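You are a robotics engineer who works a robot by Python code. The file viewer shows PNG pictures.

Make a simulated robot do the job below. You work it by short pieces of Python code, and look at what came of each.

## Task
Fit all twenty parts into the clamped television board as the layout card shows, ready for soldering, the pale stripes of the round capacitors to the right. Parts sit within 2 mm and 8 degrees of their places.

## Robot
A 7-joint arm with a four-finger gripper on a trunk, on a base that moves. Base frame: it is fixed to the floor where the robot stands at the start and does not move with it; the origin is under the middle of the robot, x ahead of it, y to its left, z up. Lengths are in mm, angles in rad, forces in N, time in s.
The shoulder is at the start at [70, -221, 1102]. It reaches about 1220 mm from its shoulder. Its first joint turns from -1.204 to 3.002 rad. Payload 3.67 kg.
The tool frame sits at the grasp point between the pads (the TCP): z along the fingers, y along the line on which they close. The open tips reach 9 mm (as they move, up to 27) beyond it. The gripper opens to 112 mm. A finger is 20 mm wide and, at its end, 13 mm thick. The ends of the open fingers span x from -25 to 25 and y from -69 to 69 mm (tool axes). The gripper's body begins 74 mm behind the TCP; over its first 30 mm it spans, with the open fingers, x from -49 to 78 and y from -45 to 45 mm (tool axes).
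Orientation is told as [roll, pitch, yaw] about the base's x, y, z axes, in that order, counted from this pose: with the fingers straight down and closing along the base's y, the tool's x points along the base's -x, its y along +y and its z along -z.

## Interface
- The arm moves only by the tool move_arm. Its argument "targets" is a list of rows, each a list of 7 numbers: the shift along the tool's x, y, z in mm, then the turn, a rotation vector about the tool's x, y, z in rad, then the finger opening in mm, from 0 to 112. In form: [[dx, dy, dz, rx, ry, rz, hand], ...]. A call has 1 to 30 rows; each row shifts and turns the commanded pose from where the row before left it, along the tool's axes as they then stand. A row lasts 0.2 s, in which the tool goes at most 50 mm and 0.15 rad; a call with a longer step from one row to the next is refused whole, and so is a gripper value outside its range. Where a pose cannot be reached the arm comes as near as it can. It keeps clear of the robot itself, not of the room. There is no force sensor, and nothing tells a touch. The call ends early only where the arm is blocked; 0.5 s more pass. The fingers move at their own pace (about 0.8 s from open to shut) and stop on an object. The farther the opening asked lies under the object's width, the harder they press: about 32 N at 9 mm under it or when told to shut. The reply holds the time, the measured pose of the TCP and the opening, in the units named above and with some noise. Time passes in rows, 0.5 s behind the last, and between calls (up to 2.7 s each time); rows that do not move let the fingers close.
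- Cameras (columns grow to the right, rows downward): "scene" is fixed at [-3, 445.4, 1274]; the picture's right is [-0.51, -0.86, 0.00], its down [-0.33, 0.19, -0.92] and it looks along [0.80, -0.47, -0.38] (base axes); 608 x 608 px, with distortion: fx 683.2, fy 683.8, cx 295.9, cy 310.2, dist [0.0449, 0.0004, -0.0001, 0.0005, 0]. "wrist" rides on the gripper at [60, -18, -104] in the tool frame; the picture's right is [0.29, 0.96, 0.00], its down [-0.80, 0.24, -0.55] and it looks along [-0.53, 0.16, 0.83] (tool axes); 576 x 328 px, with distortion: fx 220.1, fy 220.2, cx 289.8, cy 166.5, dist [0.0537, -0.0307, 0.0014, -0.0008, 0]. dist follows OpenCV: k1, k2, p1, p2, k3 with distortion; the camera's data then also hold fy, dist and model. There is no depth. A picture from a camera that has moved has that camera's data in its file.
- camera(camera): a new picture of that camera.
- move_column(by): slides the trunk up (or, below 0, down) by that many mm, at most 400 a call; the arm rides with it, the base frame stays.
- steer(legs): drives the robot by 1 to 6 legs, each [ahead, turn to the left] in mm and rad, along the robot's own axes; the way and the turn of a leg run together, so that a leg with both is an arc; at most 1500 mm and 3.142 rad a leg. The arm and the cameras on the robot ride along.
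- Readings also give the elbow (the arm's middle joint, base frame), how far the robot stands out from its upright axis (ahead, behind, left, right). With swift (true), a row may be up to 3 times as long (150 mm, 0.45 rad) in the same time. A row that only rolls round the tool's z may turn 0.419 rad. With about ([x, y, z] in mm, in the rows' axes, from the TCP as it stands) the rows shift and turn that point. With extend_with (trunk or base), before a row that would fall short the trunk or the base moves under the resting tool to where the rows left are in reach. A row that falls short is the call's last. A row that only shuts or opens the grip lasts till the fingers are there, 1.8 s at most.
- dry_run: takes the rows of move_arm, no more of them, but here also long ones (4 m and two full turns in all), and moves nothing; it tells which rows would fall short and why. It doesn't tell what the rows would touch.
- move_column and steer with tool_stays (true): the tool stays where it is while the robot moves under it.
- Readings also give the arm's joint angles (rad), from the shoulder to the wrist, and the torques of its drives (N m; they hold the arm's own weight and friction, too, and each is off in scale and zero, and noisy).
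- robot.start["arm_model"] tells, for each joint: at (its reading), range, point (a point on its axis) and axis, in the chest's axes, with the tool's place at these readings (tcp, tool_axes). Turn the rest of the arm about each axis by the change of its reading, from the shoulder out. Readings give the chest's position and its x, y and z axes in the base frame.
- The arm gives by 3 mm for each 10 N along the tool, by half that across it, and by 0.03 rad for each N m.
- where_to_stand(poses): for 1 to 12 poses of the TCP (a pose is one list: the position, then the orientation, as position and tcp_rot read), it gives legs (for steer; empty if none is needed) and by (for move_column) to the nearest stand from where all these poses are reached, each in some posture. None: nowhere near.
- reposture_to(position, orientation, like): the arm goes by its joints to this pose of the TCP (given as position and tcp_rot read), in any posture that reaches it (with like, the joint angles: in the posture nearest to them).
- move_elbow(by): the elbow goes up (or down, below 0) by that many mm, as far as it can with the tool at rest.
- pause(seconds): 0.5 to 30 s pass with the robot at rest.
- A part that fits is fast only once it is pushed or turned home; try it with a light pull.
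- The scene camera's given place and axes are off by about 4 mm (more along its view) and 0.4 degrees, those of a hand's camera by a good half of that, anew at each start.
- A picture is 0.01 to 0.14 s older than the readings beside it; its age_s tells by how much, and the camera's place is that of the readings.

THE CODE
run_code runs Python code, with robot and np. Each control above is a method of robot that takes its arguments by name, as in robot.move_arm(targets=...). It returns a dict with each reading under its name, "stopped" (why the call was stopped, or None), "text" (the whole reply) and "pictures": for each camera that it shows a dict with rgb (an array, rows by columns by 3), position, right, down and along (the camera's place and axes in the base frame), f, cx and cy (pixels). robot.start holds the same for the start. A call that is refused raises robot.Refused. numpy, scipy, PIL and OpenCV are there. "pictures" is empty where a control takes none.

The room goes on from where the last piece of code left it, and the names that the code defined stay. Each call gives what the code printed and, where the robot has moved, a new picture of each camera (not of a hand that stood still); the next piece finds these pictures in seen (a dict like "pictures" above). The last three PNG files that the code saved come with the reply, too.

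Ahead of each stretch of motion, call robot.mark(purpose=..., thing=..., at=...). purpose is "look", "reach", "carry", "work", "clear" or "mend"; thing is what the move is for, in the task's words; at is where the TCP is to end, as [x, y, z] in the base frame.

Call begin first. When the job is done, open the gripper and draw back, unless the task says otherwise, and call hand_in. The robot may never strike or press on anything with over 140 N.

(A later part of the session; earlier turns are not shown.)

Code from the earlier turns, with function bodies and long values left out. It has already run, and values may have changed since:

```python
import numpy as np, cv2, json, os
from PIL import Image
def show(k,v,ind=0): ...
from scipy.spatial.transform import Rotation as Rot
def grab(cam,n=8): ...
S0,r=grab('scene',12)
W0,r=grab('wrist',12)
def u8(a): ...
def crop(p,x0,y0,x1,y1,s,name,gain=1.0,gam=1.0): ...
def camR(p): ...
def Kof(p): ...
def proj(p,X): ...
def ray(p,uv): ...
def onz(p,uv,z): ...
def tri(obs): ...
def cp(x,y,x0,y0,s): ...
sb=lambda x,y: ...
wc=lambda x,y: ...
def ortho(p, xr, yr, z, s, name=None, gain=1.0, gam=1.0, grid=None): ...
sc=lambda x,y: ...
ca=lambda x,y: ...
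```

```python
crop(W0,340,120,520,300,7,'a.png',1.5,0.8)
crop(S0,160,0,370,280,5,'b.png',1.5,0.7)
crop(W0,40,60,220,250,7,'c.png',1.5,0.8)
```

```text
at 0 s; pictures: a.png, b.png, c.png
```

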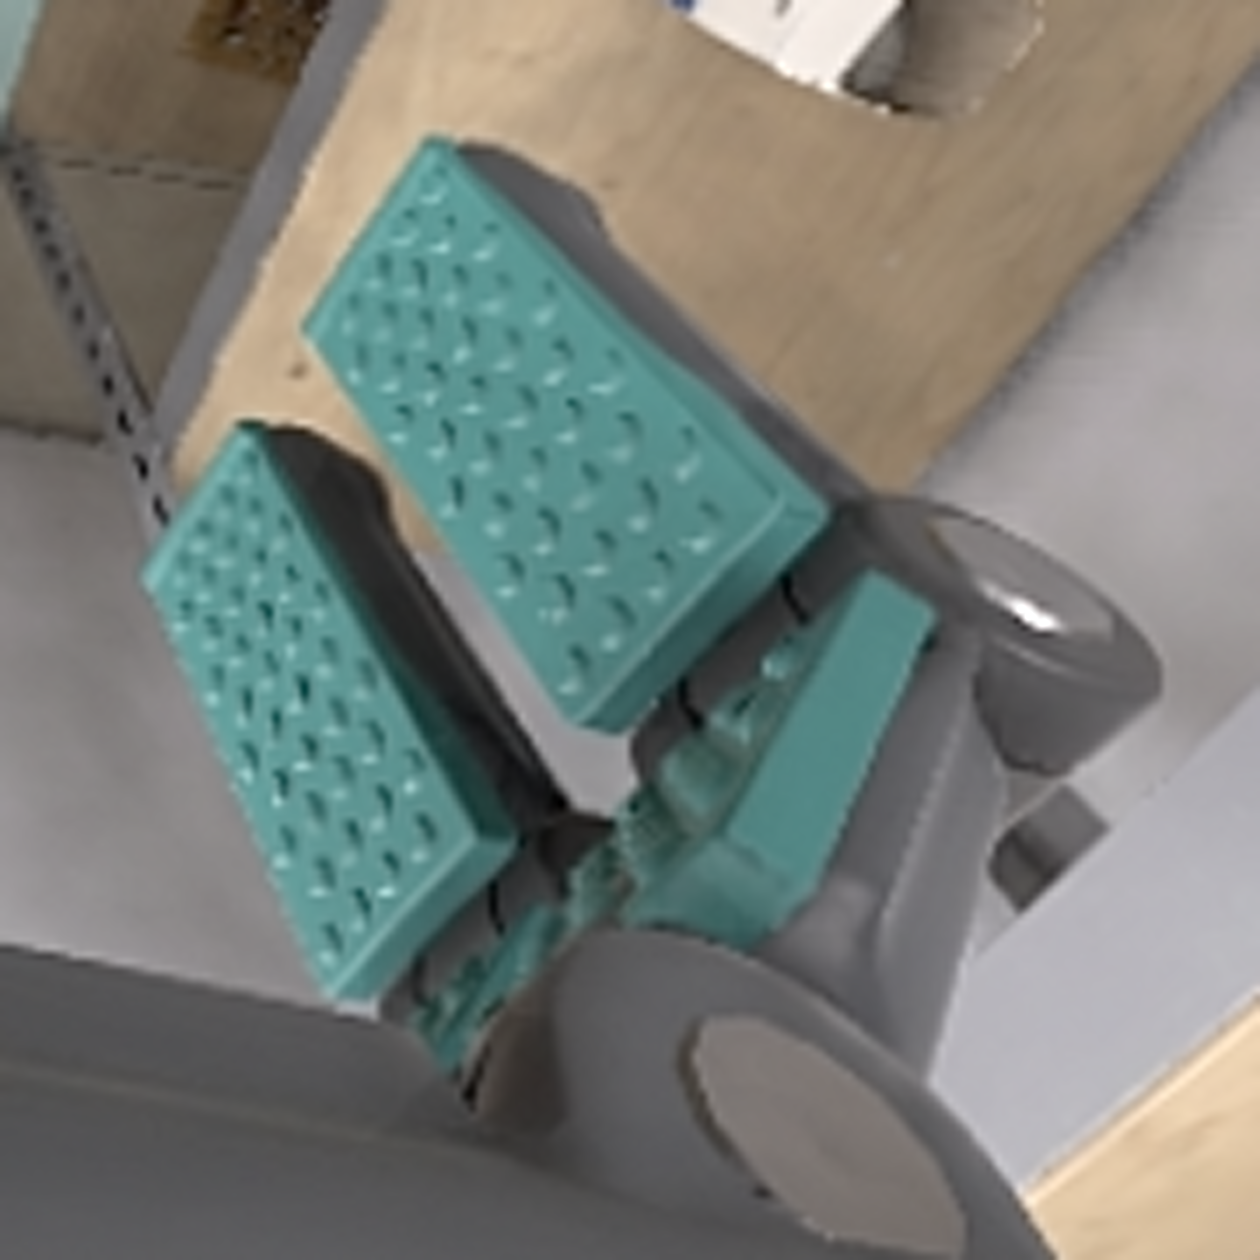

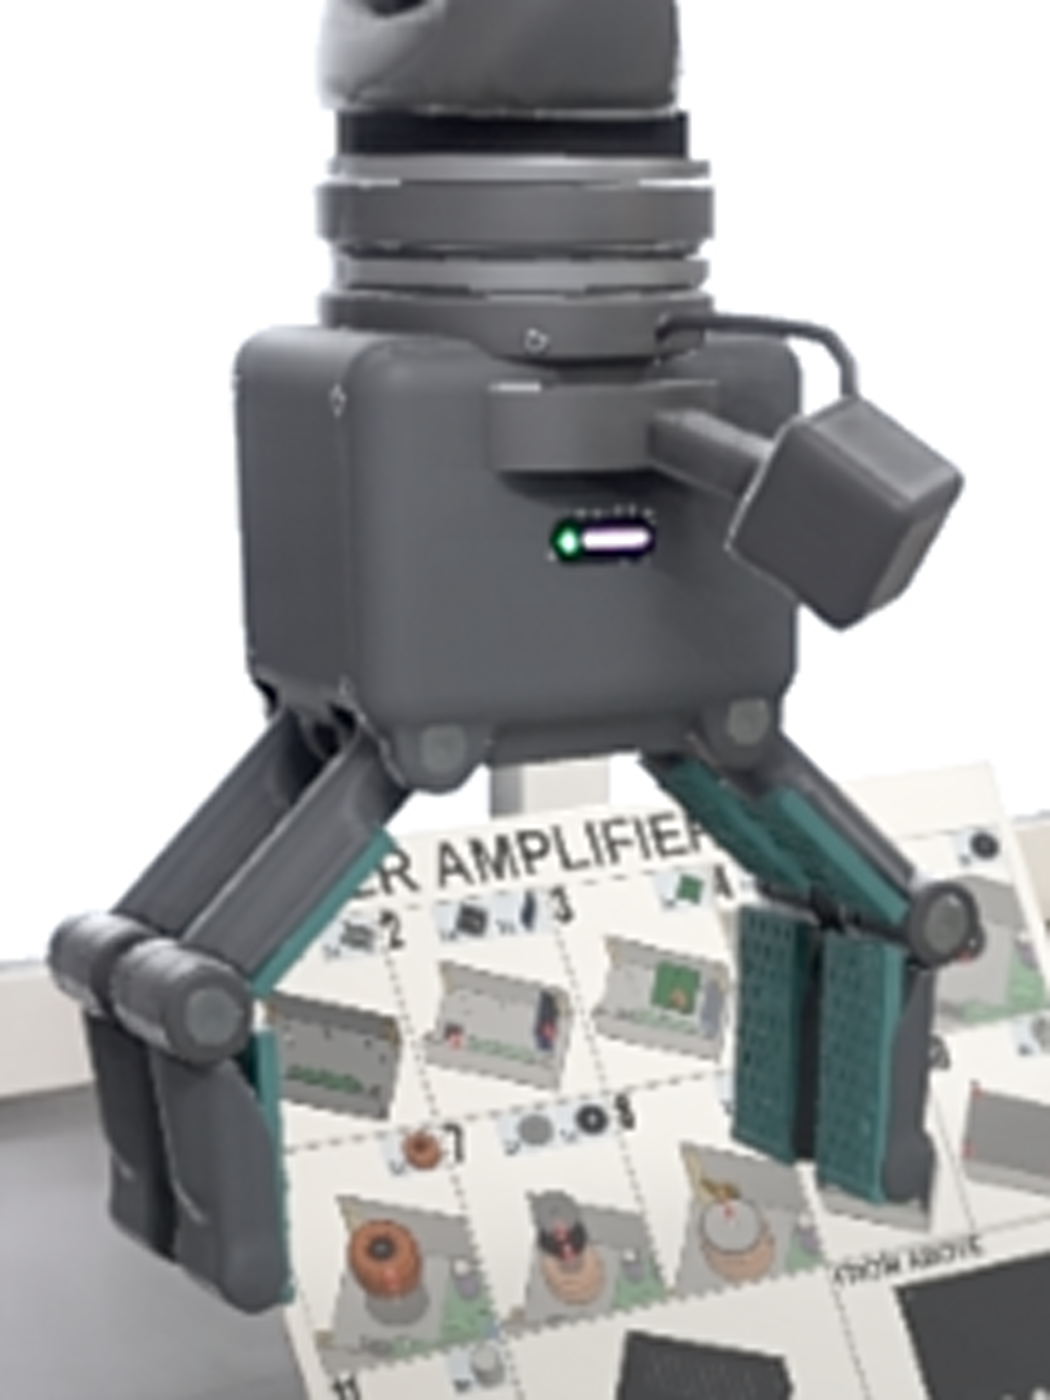

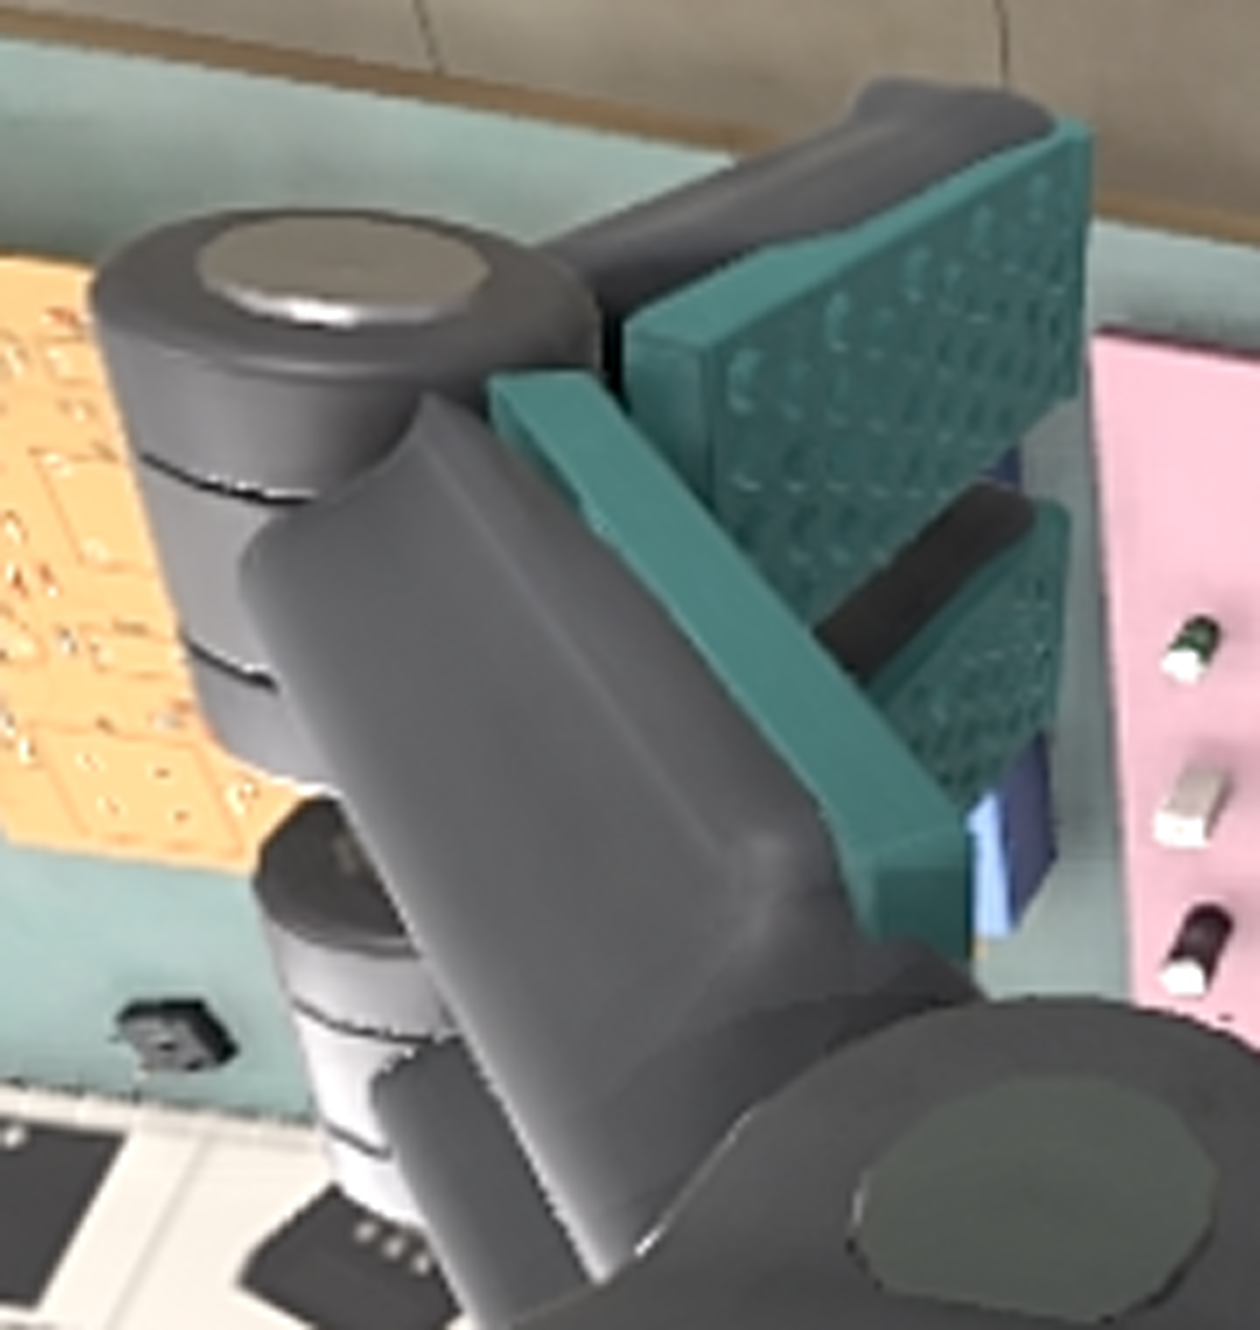

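```python
print({k:(v if k!='pictures' else '') for k,v in r.items()})
R0=np.diag([-1.,1,-1])
def Rof(rpy): return Rot.from_euler('xyz',rpy).as_matrix()@R0
TH=np.radians(7.1)
pts=[(985,270,800),(915,268,790),(665,270,790),(690,100,790),(1000,130,830),(985,-15,790),(865,-60,830),(715,-65,830),(738,-290,830),(890,-258,860),(985,270,920),(890,-258,920)]
for yaw in [TH-np.pi/2,TH+np.pi/2]:
    w=robot.where_to_stand(poses=[list(p)+[0,0,yaw] for p in pts]); print(yaw,w['text'])
def rel(p0,Ra,p1,Rb,g): return list(Ra.T@(np.array(p1)-np.array(p0)))+list(Rot.from_matrix(Ra.T@Rb).as_rotvec())+[g]
p0=np.array(robot.start['position']);Ra=Rof(robot.start['tcp_rot'])
for yaw in [TH-np.pi/2,TH+np.pi/2]:
    for p in [pts[i] for i in (0,1,2,3,4,8,9)]:
        d=robot.dry_run(targets=[rel(p0,Ra,p,Rof([0,0,yaw]),40)]); print(round(yaw,2),p,d['text'])
```

```text
{'stopped': None, 'text': 'taken', 'taken': '', 'pictures': ''}
-1.446877949903299 legs: [[0.0, 0.321], [237.2, 0.0], [0.0, -0.321]]
by: 0.0
1.694714703686494 legs: [[0.0, 0.321], [237.2, 0.0], [0.0, -0.321]]
by: 0.0
-1.45 (985, 270, 800) would fall short: row 1 (row 1: joint 2 at its end (1 is at the shoulder); short by 48.0 mm and 0.122 rad; no clear posture reaches the last pose from here; it does with the base 200.0 mm ahead and 0.0 to the left; with extend_with the robot looks for a place from which the rows are in reach)
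-1.45 (915, 268, 790) every row is in reach
-1.45 (665, 270, 790) every row is in reach
-1.45 (690, 100, 790) every row is in reach
-1.45 (1000, 130, 830) every row is in reach
-1.45 (738, -290, 830) every row is in reach
-1.45 (890, -258, 860) every row is in reach
1.69 (985, 270, 800) would fall short: row 1 (row 1: joint 7 at its end (1 is at the shoulder); short by 219.0 mm and 0.646 rad; no clear posture reaches the last pose from here; it does with the base 200.0 mm ahead and 0.0 to the left; with extend_with the robot looks for a place from which the rows are in reach)
1.69 (915, 268, 790) would fall short: row 1 (row 1: joint 7 at its end (1 is at the shoulder); short by 179.0 mm and 0.576 rad; another posture of the arm reaches the last pose; with extend_with the robot looks for a place from which the rows are in reach)
1.69 (665, 270, 790) would fall short: row 1 (row 1: joint 7 at its end (1 is at the shoulder); short by 62.0 mm and 0.279 rad; another posture of the arm reaches the last pose; with extend_with the robot looks for a place from which the rows are in reach)
1.69 (690, 100, 790) would fall short: row 1 (row 1: joint 7 at its end (1 is at the shoulder); short by 78.0 mm and 0.349 rad; another posture of the arm reaches the last pose; with extend_with the robot looks for a place from which the rows are in reach)
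1.69 (1000, 130, 830) would fall short: row 1 (row 1: joint 7 at its end (1 is at the shoulder); short by 221.0 mm and 0.663 rad; another posture of the arm reaches the last pose; with extend_with the robot looks for a place from which the rows are in reach)
1.69 (738, -290, 830) would fall short: row 1 (row 1: joint 7 at its end (1 is at the shoulder); short by 205.0 mm and 0.593 rad; another posture of the arm reaches the last pose; with extend_with the robot looks for a place from which the rows are in reach)
1.69 (890, -258, 860) would fall short: row 1 (row 1: joint 7 at its end (1 is at the shoulder); short by 250.0 mm and 0.681 rad; another posture of the arm reaches the last pose; with extend_with the robot looks for a place from which the rows are in reach)
at 0 s; pictures: scene, wrist
```

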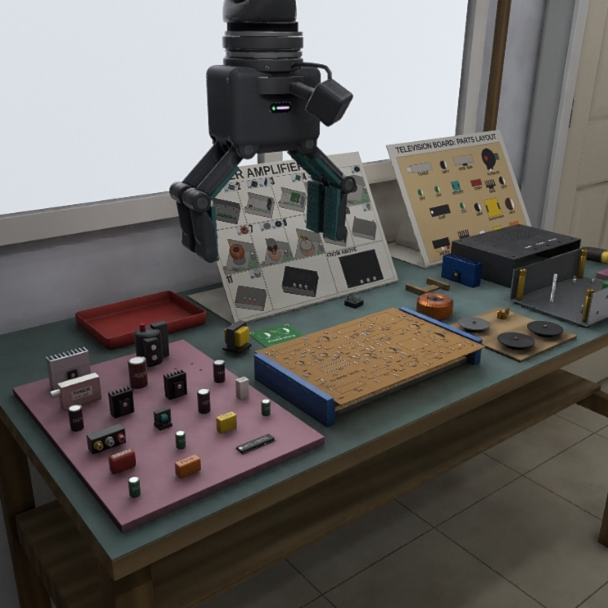

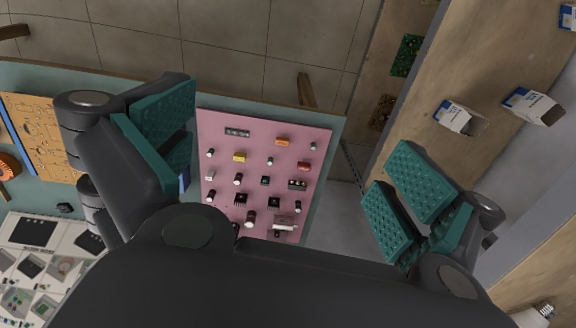

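```python
from scipy.optimize import least_squares
AM=robot.start['arm_model']; q0=np.array(AM['at']); lim=np.array(AM['range'])
def fk(q):
    T=np.eye(4)
    for i in range(7):
        R=Rot.from_rotvec(np.array(AM['axis'][i])*(q[i]-q0[i])).as_matrix(); pt=np.array(AM['point'][i])
        Ti=np.eye(4);Ti[:3,:3]=R;Ti[:3,3]=pt-R@pt; T=T@Ti
        if i==2: el=T[:3,:3]@np.array(AM['point'][3])+T[:3,3]
    return T[:3,:3]@np.array(AM['tcp'])+T[:3,3],T[:3,:3]@np.array(AM['tool_axes']).T,el
def ik(p,R,base,q=None):
    bx,by,h=base; Rb=Rot.from_euler('z',h).as_matrix(); pc=Rb.T@(np.array(p)-[bx,by,1101.4]); Rc=Rb.T@R
    def f(x):
        a,b,_=fk(x); return np.r_[a-pc,300*Rot.from_matrix(b@Rc.T).as_rotvec(),0.5*(x-q0)[:6]]
    s=least_squares(f,q0 if q is None else q,bounds=(lim[:,0],lim[:,1])); return s.x,np.linalg.norm(s.fun[:6]),fk(s.x)[2]
for base in [(0,0,0),(130,0,0),(120,15,.25),(150,15,.2)]:
    print(base)
    for i in (0,2,4,7,8,9,10):
        q,e,el=ik(pts[i],Rof([0,0,TH-np.pi/2]),base); print('  ',pts[i],q,round(e,2),el)
```

```text
(0, 0, 0)
   (985, 270, 800) [ 1.48 -0.4   1.56  0.18  1.52  1.43 -1.11] 31.7 [532.34  15.62 -41.04]
   (665, 270, 790) [ 1.85 -0.07  1.06  1.52  1.92  1.08 -0.26] 0.0 [ 571.23 -150.83  124.1 ]
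   (1000, 130, 830) [ 1.61 -0.2   1.09  0.39  2.04  1.43 -1.15] 0.01 [573.64 -87.46   1.7 ]
   (715, -65, 830) [ 1.96  0.51  0.96  1.84  1.82  1.1  -0.53] 0.0 [ 511.47 -447.28  160.2 ]
   (738, -290, 830) [ 2.01  0.84  0.86  1.82  1.78  1.16 -0.87] 0.0 [ 411.45 -590.86  136.02]
   (890, -258, 860) [ 1.91  0.6   0.94  1.37  1.96  1.22 -1.09] 0.0 [ 496.47 -491.18  130.05]
   (985, 270, 920) [ 1.62 -0.4   1.56  0.19  1.6   1.55 -1.11] 29.79 [533.71  15.63  20.49]
(130, 0, 0)
   (985, 270, 800) [ 1.72 -0.18  1.06  0.91  2.03  1.25 -0.71] 0.0 [572.75 -95.74  55.29]
   (665, 270, 790) [ 1.9  -0.08  1.09  1.79  1.82  1.03  0.03] 0.0 [ 563.17 -145.94  150.7 ]
   (1000, 130, 830) [ 1.8   0.07  1.04  1.17  2.01  1.22 -0.74] 0.0 [ 581.02 -223.64  102.19]
   (715, -65, 830) [ 2.    0.58  0.96  2.15  1.7   1.08 -0.27] 0.0 [ 487.96 -481.52  170.97]
   (738, -290, 830) [ 2.07  1.02  0.85  2.14  1.64  1.2  -0.68] 0.0 [ 339.09 -651.26  120.06]
   (890, -258, 860) [ 2.03  0.78  0.9   1.77  1.84  1.19 -0.86] 0.0 [ 431.3  -564.97  151.69]
   (985, 270, 920) [ 1.84 -0.16  1.12  0.93  2.09  1.36 -0.72] 0.0 [ 562.88 -103.75  121.87]
(120, 15, 0.25)
   (985, 270, 800) [ 1.78  0.18  1.01  1.18  1.99  1.19 -0.59] 0.0 [ 580.02 -284.57   86.39]
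   (665, 270, 790) [1.91 0.22 1.02 1.94 1.74 1.03 0.14] 0.0 [ 561.42 -301.84  153.69]
   (1000, 130, 830) [ 1.86  0.42  0.97  1.37  1.96  1.18 -0.65] 0.0 [ 543.09 -403.26  121.18]
   (715, -65, 830) [ 2.06  0.95  0.87  2.27  1.61  1.17 -0.23] 0.0 [ 367.89 -627.51  133.93]
   (738, -290, 830) [ 1.99  1.49  1.01  2.22  1.52  1.45 -0.72] 0.0 [ 143.31 -737.27   12.14]
   (890, -258, 860) [ 2.1   1.18  0.88  1.87  1.7   1.33 -0.84] 0.0 [ 274.65 -691.78   92.1 ]
   (985, 270, 920) [ 1.9   0.2   1.06  1.19  2.05  1.31 -0.61] 0.0 [ 564.23 -292.95  149.02]
(150, 15, 0.2)
   (985, 270, 800) [ 1.79  0.14  1.02  1.23  1.98  1.17 -0.54] 0.0 [ 581.18 -260.64   93.46]
   (665, 270, 790) [1.91 0.15 1.05 1.97 1.74 1.02 0.19] 0.0 [ 565.16 -265.86  156.33]
   (1000, 130, 830) [ 1.87  0.37  0.98  1.43  1.95  1.16 -0.6 ] 0.0 [ 549.09 -381.64  127.96]
   (715, -65, 830) [ 2.06  0.89  0.89  2.31  1.6   1.15 -0.18] 0.0 [ 390.82 -606.35  143.14]
   (738, -290, 830) [ 2.01  1.45  0.99  2.27  1.51  1.43 -0.69] 0.0 [ 161.62 -734.05   20.93]
   (890, -258, 860) [ 2.1   1.14  0.87  1.93  1.7   1.3  -0.8 ] 0.0 [ 290.2  -682.64  101.89]
   (985, 270, 920) [ 1.91  0.16  1.07  1.24  2.05  1.29 -0.56] 0.0 [ 564.62 -270.14  156.75]
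at 0 s; pictures: none, as the robot has not moved
```

```python
V={'W0':W0}; SV={'S0':S0}
W0['tcp']=np.array(robot.start['position']);W0['rpy']=np.array(robot.start['tcp_rot']);W0['g']=112.1
robot.mark(purpose='reach',thing='the parts on the foam mat',at=[617,234,1110])
r=robot.steer(legs=[[130,0.12]]); print(r['text']); print(r.keys())
W1,_=grab('wrist',8); V['W1']=W1; W1['tcp']=np.array(r['position']);W1['rpy']=np.array(r['tcp_rot']);W1['g']=r['grip_width']
print({k:v for k,v in W1.items() if k not in('rgb','all')})
for p in (W0,W1):
    Rt=Rof(p['rpy']); print(Rt.T@(p['position']-p['tcp']), np.round(camR(p)@Rt,4).tolist())
```

```text
time_s: 1.5
position: [619.5, 235.4, 1110.1]
tcp_rot: [-0.001, 0.002, 0.121]
grip_width: 112.1
joint angles: [2.26, 0.229, 1.363, 1.929, 2.203, 1.333, -1.592]
joint torques: [36.32, 8.68, 16.88, -7.64, -0.25, 0.04, 0.35]
elbow: [636.8, -238.5, 1422.7]
trunk travel left (down, up): [-550.0, 290.0]
robot x, y, heading: [129.1, 6.2, 0.125]
stands out: [583.0, 280.0, 300.0, 380.0]
chest position: [132.2, 8.5, 1102.2]
chest axes: [[0.9925, 0.122, -0.0011], [-0.122, 0.9925, -0.0001], [0.0011, 0.0002, 1.0]]
dict_keys(['stopped', 'text', 'time_s', 'position', 'tcp_rot', 'grip_width', 'joint angles', 'joint torques', 'elbow', 'trunk travel left (down, up)', 'robot x, y, heading', 'stands out', 'chest position', 'chest axes', 'pictures'])
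{'position': array([ 560.8,  210.7, 1213.8]), 'right': array([-0.41,  0.91,  0.  ]), 'down': array([0.76, 0.34, 0.55]), 'along': array([ 0.5 ,  0.23, -0.83]), 'f': 220.1, 'cx': 289.8, 'cy': 166.5, 'fy': 220.2, 'dist': array([ 0.05, -0.03,  0.  , -0.  ,  0.  ]), 'model': 'radial', 'age_s': 0.032, 'tcp': array([ 619.5,  235.4, 1110.1]), 'rpy': array([-0.  ,  0.  ,  0.12]), 'g': 112.1}
[  60.68  -17.96 -103.  ] [[0.2896, 0.9572, -0.0022], [-0.7969, 0.2398, -0.5545], [-0.5302, 0.1623, 0.8322]]
[  61.46  -17.54 -103.56] [[0.2918, 0.9565, -0.0028], [-0.7971, 0.2416, -0.5534], [-0.5287, 0.1637, 0.8329]]
at 2 s; pictures: scene, wrist
```

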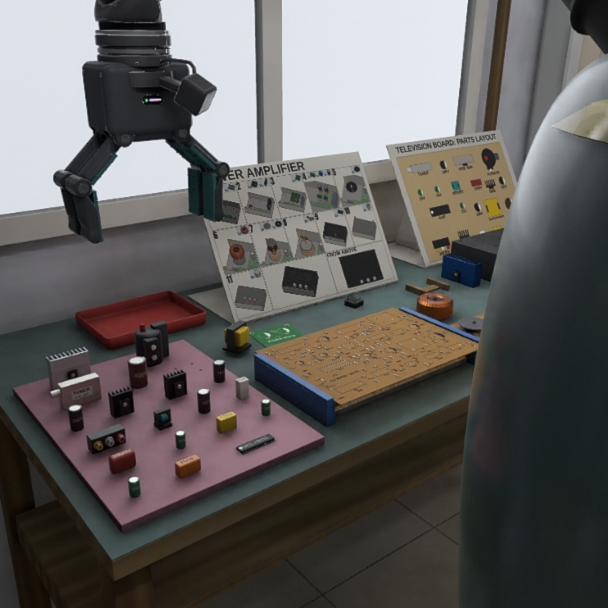

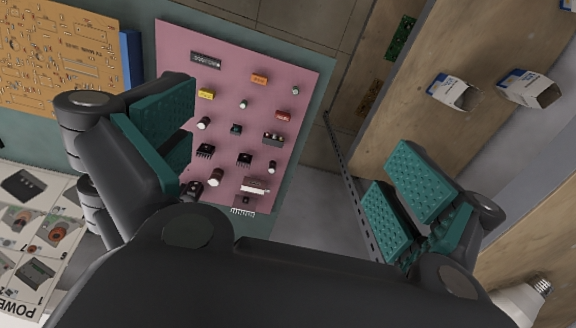

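```python
from scipy.spatial.transform import Slerp
CMD={'p':np.array([619.3,235.2,1110.3]),'R':Rof([0,0,0.122]),'g':112.}
LOG=[]
def plan(wps,vmax=45.,wmax=0.14,amax=22.,blend=25.):
    """wps: list of (pos,R,grip). Smooth path through rounded corners, sampled in rows."""
    P=[CMD['p']]+[np.array(w[0],float) for w in wps]; Rs=[CMD['R']]+[w[1] for w in wps]; G=[CMD['g']]+[w[2] for w in wps]
    n=len(P); seg=[max(np.linalg.norm(P[i+1]-P[i]),Rot.from_matrix(Rs[i].T@Rs[i+1]).magnitude()*vmax/wmax,1e-3) for i in range(n-1)]
    S=np.r_[0,np.cumsum(seg)]; L=S[-1]; sl=Slerp(S,Rot.from_matrix(np.array(Rs))); P=np.array(P)
    lin=lambda s:np.array([np.interp(s,S,P[:,k]) for k in range(3)])
    def pos(s):
        for i in range(1,n-1):
            b=min(blend,seg[i-1]/2,seg[i]/2)
            if abs(s-S[i])<b:
                t=(s-S[i]+b)/(2*b); return (1-t)**2*lin(S[i]-b)+2*t*(1-t)*P[i]+t*t*lin(S[i]+b)
        return lin(s)
    N=1
    while True:
        v=np.array([min(vmax,amax*(i+.6),amax*(N-i-.4)) for i in range(N)])
        if v.sum()>=L: break
        N+=1
    ss=np.cumsum(v)*L/v.sum(); ss=np.minimum(ss,L)
    return [(pos(s),sl(s).as_matrix(),float(np.interp(s,S,G))) for s in ss]
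def torows(poses):
    rows=[];p,R=CMD['p'],CMD['R']
    for (p1,R1,g) in poses:
        rows.append([float(x) for x in rel(p,R,p1,R1,g)]); p,R=p1,R1
    return rows
def run(poses,quiet=False):
    r=robot.move_arm(targets=torows(poses))
    CMD['p'],CMD['R'],CMD['g']=poses[-1]
    CMD['p']=np.array(CMD['p'],float)
    e=np.array(r['position'])-CMD['p']; er=Rot.from_matrix(Rof(r['tcp_rot'])@CMD['R'].T).as_rotvec()
    LOG.append(dict(cmd=dict(CMD),r={k:v for k,v in r.items() if k!='pictures'}))
    if not quiet: print('t',r['time_s'],'rows',len(poses),'pos',r['position'],'err',e,'rot err mrad',er*1e3,'grip',r['grip_width'],'stopped',r['stopped'])
    global LAST; LAST=r
    return r
def go(wps,**k): return run(plan(wps,**k))
def view(name,n=6,scene=True):
    p,_=grab('wrist',n); p.pop('all'); p['tcp']=np.array(LAST['position']);p['rpy']=np.array(LAST['tcp_rot']);p['g']=LAST['grip_width'];p['cmd']=dict(CMD); V[name]=p
    if scene:
        s,_=grab('scene',n); s.pop('all'); SV[name]=s
    return p
YAW=TH-np.pi/2; RW=Rof([0,0,YAW])
print(tri([(W0,wc(785,375)),(W1,np.array([259.,80.]))]),onz(W0,wc(785,375),778))
robot.mark(purpose='reach',thing='orange part (fuse)',at=[682,198,850])
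ps=plan([([680,205,900],RW,45),([682,198,850],RW,36)])
print(len(ps),robot.dry_run(targets=torows(ps))['text'])
run(ps); p=view('or_h')
crop(p,0,0,576,328,2.5,'a.png')
```

```text
(array([666.74, 197.04, 790.15]), [array([ 0.19, -0.05]), array([-0.23,  0.03])]) [673.2  198.07 778.  ]
15 every row is in reach
t 5.4 rows 15 pos [680.6, 197.5, 850.3] err [-1.4 -0.5  0.3] rot err mrad [ 2.61  3.34 -3.12] grip 35.6 stopped None
at 5 s; pictures: scene, wrist, a.png
```

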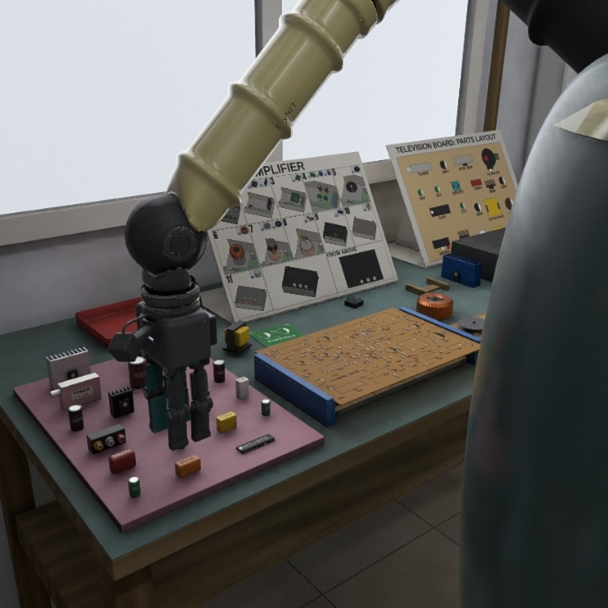

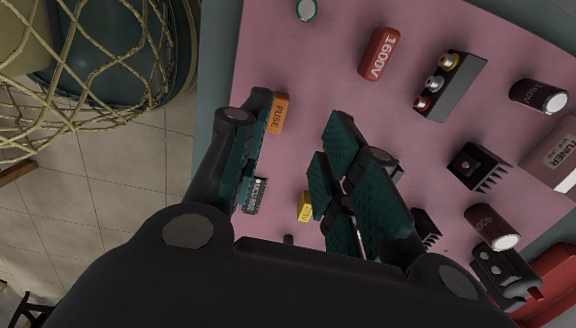

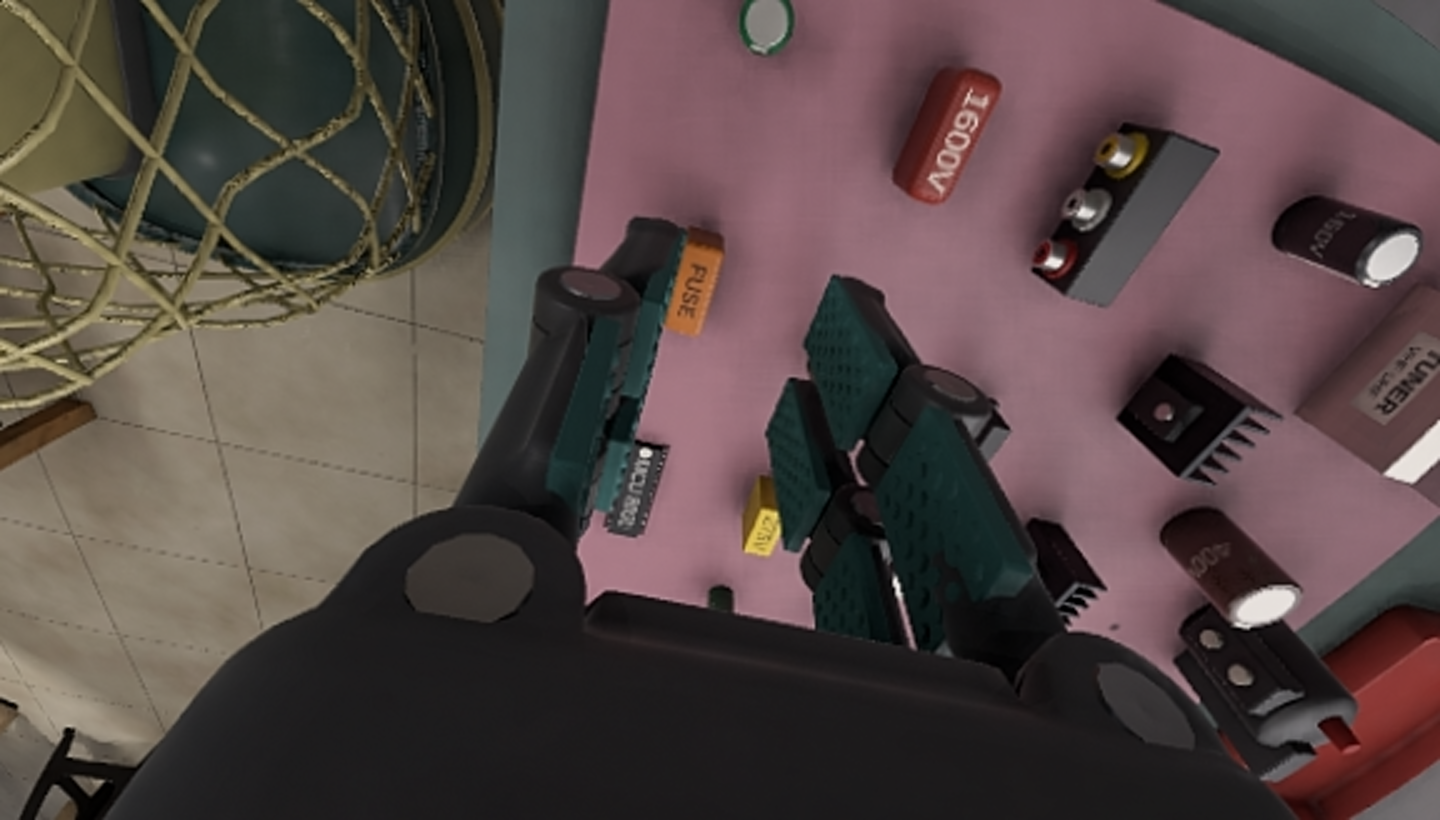

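```python
def cropg(p,x0,y0,x1,y1,s,name=None,gain=1.0,gam=1.0,marks=None,lines=None,step=10):
    a=p['rgb'][y0:y1,x0:x1].astype(np.float32)
    a=255*(np.clip(a*gain/255,0,1))**gam
    b=u8(cv2.resize(a,None,fx=s,fy=s,interpolation=cv2.INTER_CUBIC)).copy()
    f=lambda q:(int(round(((q[0]-x0+.5)*s-.5)*16)),int(round(((q[1]-y0+.5)*s-.5)*16)))
    if marks is not None:
        for q in marks:
            if np.all(np.abs(q)<3000): cv2.circle(b,f(q),40,(0,255,0),1,cv2.LINE_AA,4)
    if lines is not None:
        for L in lines:
            col=(0,255,0)
            if isinstance(L,tuple): L,col=L
            if np.all(np.abs(L)<3000): cv2.polylines(b,[np.array([f(q) for q in L],np.int32)],False,col,1,cv2.LINE_AA,4)
    if name: Image.fromarray(b).save(name)
    return b
p=V['or_h']
cropg(p,220,70,400,230,8,'a.png',1.8,.75)
cropg(p,280,0,576,170,5,'b.png',1.3,.85)
cropg(V['W1'],145,10,335,230,6,'c.png',1.1,.9)
for k in V:
    q=V[k];Rt=Rof(q['rpy']); print(k,Rt.T@(q['position']-q['tcp']), np.round(camR(q)@Rt,4).tolist())
```

```text
W0 [  60.68  -17.96 -103.  ] [[0.2896, 0.9572, -0.0022], [-0.7969, 0.2398, -0.5545], [-0.5302, 0.1623, 0.8322]]
W1 [  61.46  -17.54 -103.56] [[0.2918, 0.9565, -0.0028], [-0.7971, 0.2416, -0.5534], [-0.5287, 0.1637, 0.8329]]
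or_h [  62.32  -18.26 -101.26] [[0.2877, 0.9577, -0.0005], [-0.7973, 0.2392, -0.5542], [-0.5306, 0.1598, 0.8324]]
at 5 s; pictures: a.png, b.png, c.png
```

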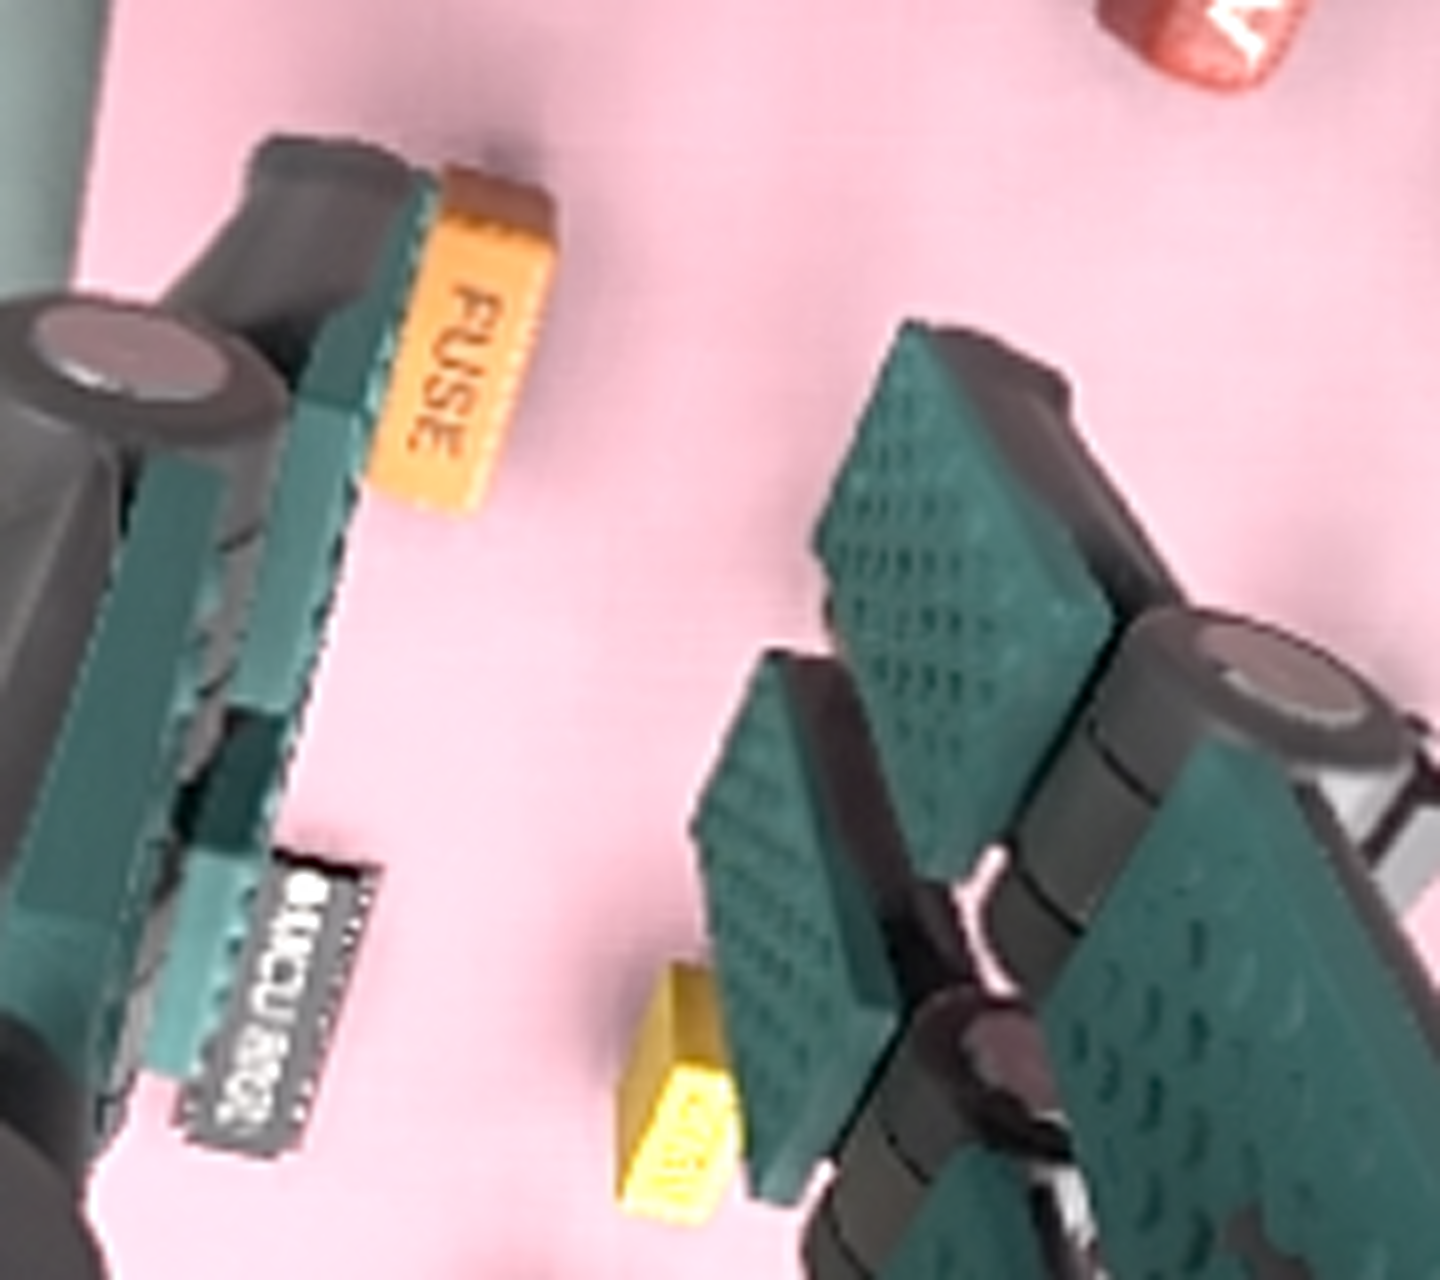

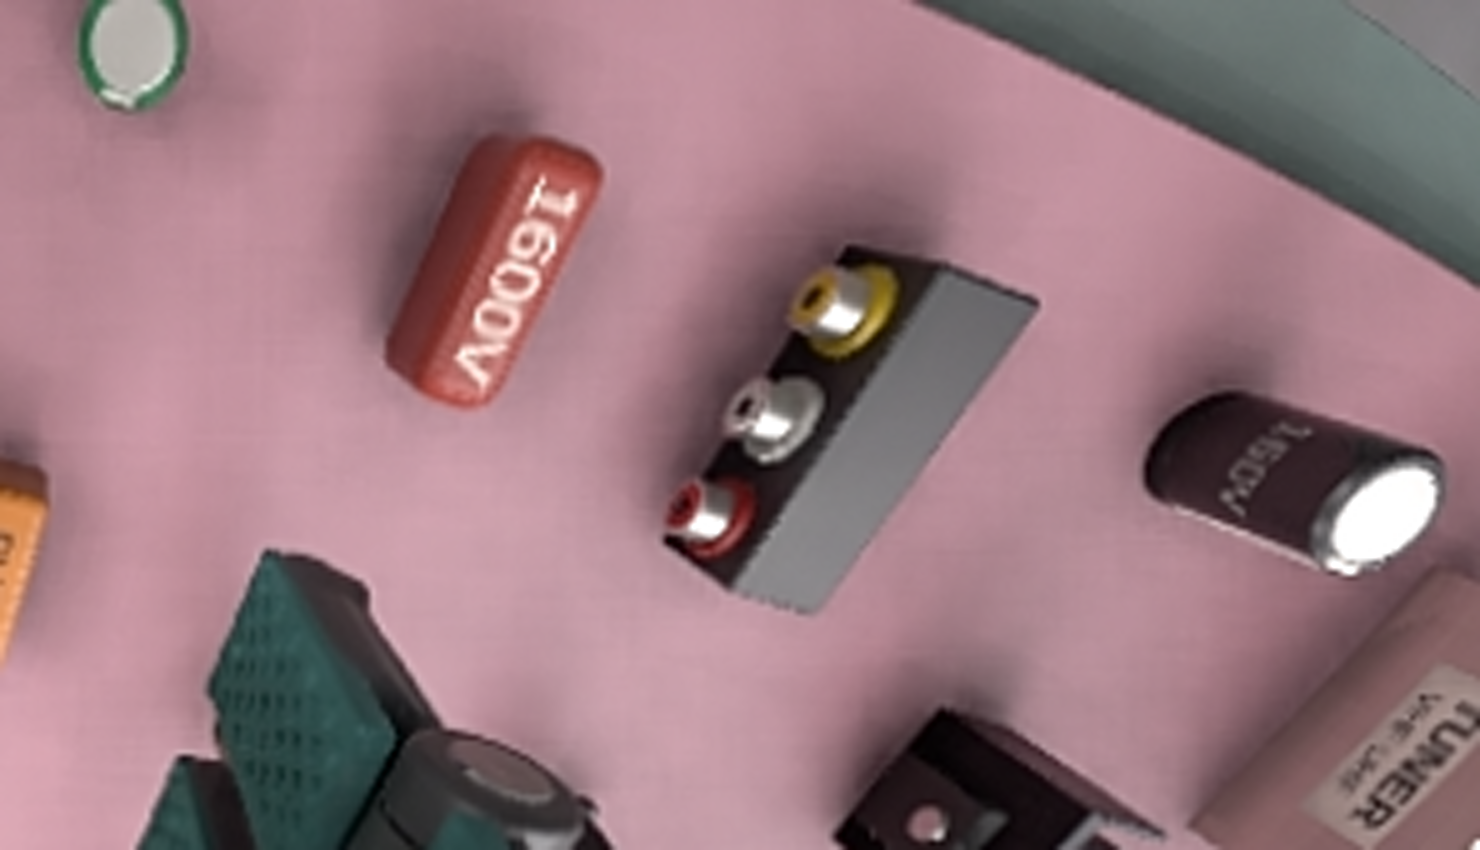

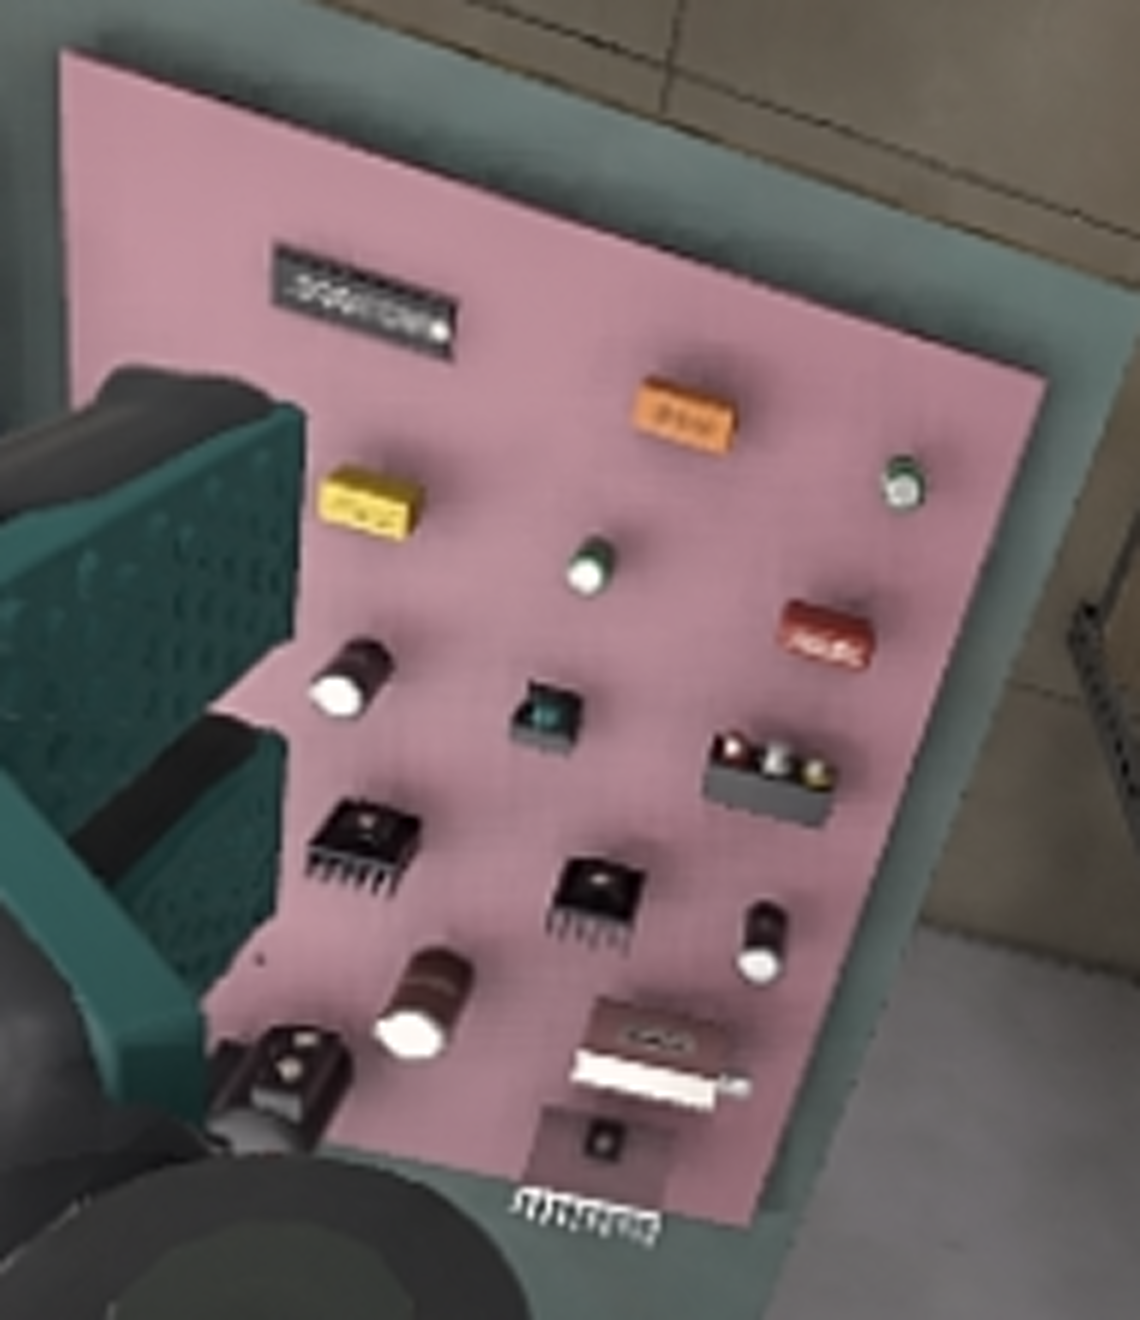

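```python
print(LAST['text'])
for nm,q in [('move',LAST['pictures'].get('wrist')),('grab',V['or_h']),('seen',seen['wrist']),('now',robot.camera(camera='wrist')['pictures']['wrist'])]:
    if q is not None: print(nm,q['position'],np.round(q['right'],4).tolist(),np.round(q['along'],4).tolist(),q['age_s'])
def fkr(r):
    a,b,_=fk(np.array(r['joint angles'])); C=np.array(r['chest axes']).T
    return np.array(r['chest position'])+C@a, C@b
for rr in (robot.start,r,LAST):
    a,b=fkr(rr); print(a,rr['position'],Rot.from_matrix(b@R0).as_euler('xyz')*1e3,rr['tcp_rot'])
```

```text
time_s: 5.4
position: [680.6, 197.5, 850.3]
tcp_rot: [-0.003, 0.003, -1.45]
grip_width: 35.6
joint angles: [2.243, 0.038, 0.815, 1.991, 2.122, 0.752, -0.134]
joint torques: [38.71, 10.63, 12.55, -5.01, -0.36, -0.06, 0.39]
elbow: [643.9, -145.0, 1405.8]
joints allow a turn about the tool's z of: [1.92, -2.967]
trunk travel left (down, up): [-550.0, 290.0]
robot x, y, heading: [131.9, 7.8, 0.124]
stands out: [621.0, 280.0, 300.0, 308.0]
chest position: [131.1, 7.2, 1102.8]
chest axes: [[0.9926, 0.1216, -0.0002], [-0.1216, 0.9926, 0.0001], [0.0002, -0.0001, 1.0]]
grab [655.3 256.9 951.8] [0.9161, 0.401, -0.0015] [0.2198, -0.5054, -0.8345] 0.03
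seen [655.3 256.9 951.8] [0.9161, 0.401, -0.0015] [0.2198, -0.5054, -0.8345] 0.03
now [655.3 256.9 951.8] [0.9161, 0.401, -0.0015] [0.2198, -0.5054, -0.8345] 0.03
[ 511.45  166.33 1110.32] [511.0, 166.5, 1110.1] [0.37 0.97 0.96] [0.0, 0.0, -0.001]
[ 618.66  236.57 1110.37] [619.5, 235.4, 1110.1] [  1.45   1.83 123.04] [-0.001, 0.002, 0.121]
[680.59 197.54 849.46] [680.6, 197.5, 850.3] [   -2.77     3.63 -1450.84] [-0.003, 0.003, -1.45]
at 5 s; pictures: none, as the robot has not moved
```

```python
for i in range(3):
    rr=robot.pause(seconds=0.5); q=robot.camera(camera='wrist')['pictures']['wrist']
    d=cv2.phaseCorrelate(V['or_h']['rgb'][0:150,340:560].mean(2).astype(np.float32),q['rgb'][0:150,340:560].mean(2).astype(np.float32))
    print(rr['time_s'],rr['position'],rr['tcp_rot'],rr['joint angles'],rr['chest position'],q['position'],np.round(q['right'],4).tolist(),np.round(q['along'],4).tolist(),np.round(d[0],2))
```

```text
5.9 [680.7, 197.4, 850.3] [-0.003, 0.003, -1.45] [2.243, 0.038, 0.815, 1.991, 2.122, 0.752, -0.136] [131.2, 7.2, 1102.8] [655.4 256.8 951.8] [0.9161, 0.401, -0.0015] [0.2198, -0.5054, -0.8344] [ 0.52 -0.09]
6.4 [680.7, 197.4, 850.3] [-0.003, 0.003, -1.45] [2.243, 0.038, 0.815, 1.991, 2.122, 0.752, -0.136] [131.1, 7.2, 1102.8] [655.4 256.8 951.9] [0.9161, 0.401, -0.0015] [0.2198, -0.5054, -0.8344] [ 0.5  -0.12]
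6.9 [680.7, 197.4, 850.3] [-0.003, 0.003, -1.45] [2.243, 0.038, 0.815, 1.991, 2.122, 0.752, -0.136] [131.1, 7.2, 1102.8] [655.4 256.8 951.9] [0.9161, 0.401, -0.0015] [0.2198, -0.5054, -0.8344] [ 0.52 -0.12]
at 7 s; pictures: scene, wrist
```

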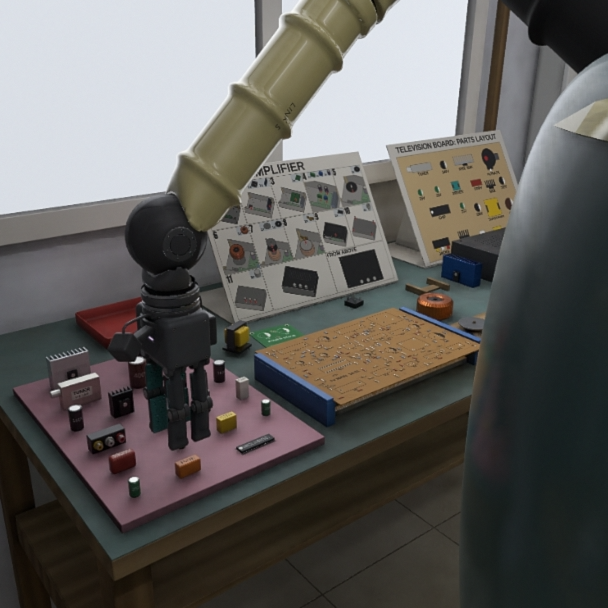

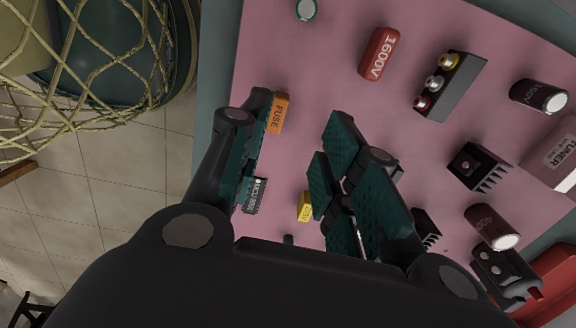

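```python
M0p=np.array([60.,-18,-104]); 
_R=np.mean([camR(V[k])@Rof(V[k]['rpy']) for k in V],0); u_,s_,vt_=np.linalg.svd(_R); M0R=u_@vt_   # rows: cam axes in tool
print(np.round(M0R,4))
def toolcam(dp=np.zeros(3),dr=np.zeros(3)):
    q={k:W0[k] for k in ('f','fy','cx','cy','dist')}; R=M0R@Rot.from_rotvec(dr).as_matrix().T
    q.update(position=M0p+dp,right=R[0],down=R[1],along=R[2]); return q
tc=toolcam()
def ony(p,uv,y):
    d=ray(p,uv); return p['position']+d*((y-p['position'][1])/d[1])
def onx(p,uv,x):
    d=ray(p,uv); return p['position']+d*((x-p['position'][0])/d[0])
A=lambda x,y:cp(x,y,340,120,7); C=lambda x,y:cp(x,y,40,60,7); H=lambda x,y:cp(x,y,220,70,8)
FO=[(A(435,136),25,56,0),(A(301,328),5,56,0),(A(785,497),25,56,1),(A(572,724),5,56,1),(A(245,423),-5,56,0),(A(141,578),-25,56,0),(A(479,843),-5,56,1),(A(330,997),-25,56,1),
    (C(1092,126),25,-56,0),(C(1080,397),5,-56,0),(C(1070,508),-5,-56,0),(C(712,345),25,-56,1),
    (H(906,318),25,17.8,2),(H(809,548),5,17.8,2),(H(768,650),-5,17.8,2),(H(688,828),-25,17.8,2),(H(1062,603),25,17.8,3),(H(925,880),5,17.8,3),(H(858,1003),-5,17.8,3),(H(748,1197),-25,17.8,3),(H(440,178),25,-17.8,2),(H(378,412),25,-17.8,3)]
for uv,x,y,k in FO: print(x,y,k,ony(tc,uv,y),onx(tc,uv,x))
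def ff(x):
    q=toolcam(x[:3],x[3:6]*1e-3); res=[(proj(q,[a*1.,b,x[6+k]])-uv)/0.4 for uv,a,b,k in FO]
    return np.r_[np.ravel(res),x[:3]/2.5,x[3:6]/4,(x[6]-9)/0.4]
s=least_squares(ff,np.r_[np.zeros(6),9,-30,27,-12]); print(s.x,np.sqrt(np.diag(np.linalg.inv(s.jac.T@s.jac)))); print((s.fun[:len(FO)*2]*.4).reshape(-1,2).T)
cropg(V['or_h'],400,130,576,320,7,'a.png',1.5,.8)
```

```text
[[ 0.29  0.96 -0.  ]
 [-0.8   0.24 -0.55]
 [-0.53  0.16  0.83]]
25 56 0 [25.6  56.    4.54] [25.   57.28  6.42]
5 56 0 [ 6.28 56.    5.51] [ 5.   57.76  8.11]
25 56 1 [ 25.86  56.   -38.99] [ 25.    57.85 -37.36]
5 56 1 [  7.2   56.   -38.79] [  5.    59.08 -36.08]
-5 56 0 [-3.72 56.    4.83] [-5.   57.48  7.01]
-25 56 0 [-23.37  56.     5.33] [-25.    57.45   7.47]
-5 56 1 [ -3.23  56.   -39.61] [ -5.    58.08 -37.8 ]
-25 56 1 [-21.04  56.   -39.13] [-25.    59.61 -35.97]
25 -56 0 [ 22.37 -56.    14.66] [ 25.   -53.35   6.37]
5 -56 0 [  0.82 -56.    15.5 ] [  5.   -53.32   7.06]
-5 -56 0 [ -8.91 -56.    14.74] [ -5.   -53.85   8.01]
25 -56 1 [ 23.19 -56.   -34.38] [ 25.   -54.13 -37.81]
25 17.8 2 [26.57 17.8  18.05] [25.   19.48 23.78]
5 17.8 2 [ 7.82 17.8  18.03] [ 5.   19.74 24.64]
-5 17.8 2 [-1.22 17.8  17.52] [-5.   20.01 25.02]
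-25 17.8 2 [-20.27  17.8   18.91] [-25.    19.91  26.15]
25 17.8 3 [ 27.64  17.8  -26.51] [ 25.    20.72 -20.18]
5 17.8 3 [ 10.36  17.8  -27.3 ] [  5.    21.67 -19.02]
-5 17.8 3 [  0.86  17.8  -26.94] [ -5.    21.35 -19.3 ]
-25 17.8 3 [-17.11  17.8  -25.65] [-25.    21.46 -17.63]
25 -17.8 2 [ 56.26 -17.8  -90.42] [ 25.   -16.13  23.16]
25 -17.8 3 [ 53.81 -17.8  -89.21] [ 25.   -16.87 -20.29]
[ -0.1   -2.39   1.22  -4.24   1.25   3.45   8.97 -36.21  26.02 -18.79] [0.17 0.24 0.45 1.72 1.8  1.19 0.4  0.43 0.51 0.45]
[[ 0.21  0.78  1.    0.09  0.62  0.98  0.24 -0.93 -0.49 -0.84 -0.36  1.66  0.19  0.14 -0.13  0.19 -1.66 -2.75 -2.12 -1.82  0.63  3.03]
 [-1.3  -0.06 -0.67  1.15 -0.98 -0.49 -1.4   1.52 -0.62 -0.36  0.63  0.46 -0.63 -0.24 -0.04  0.97 -1.03  0.13  0.08  2.56 -0.54  0.59]]
at 7 s; pictures: a.png
```

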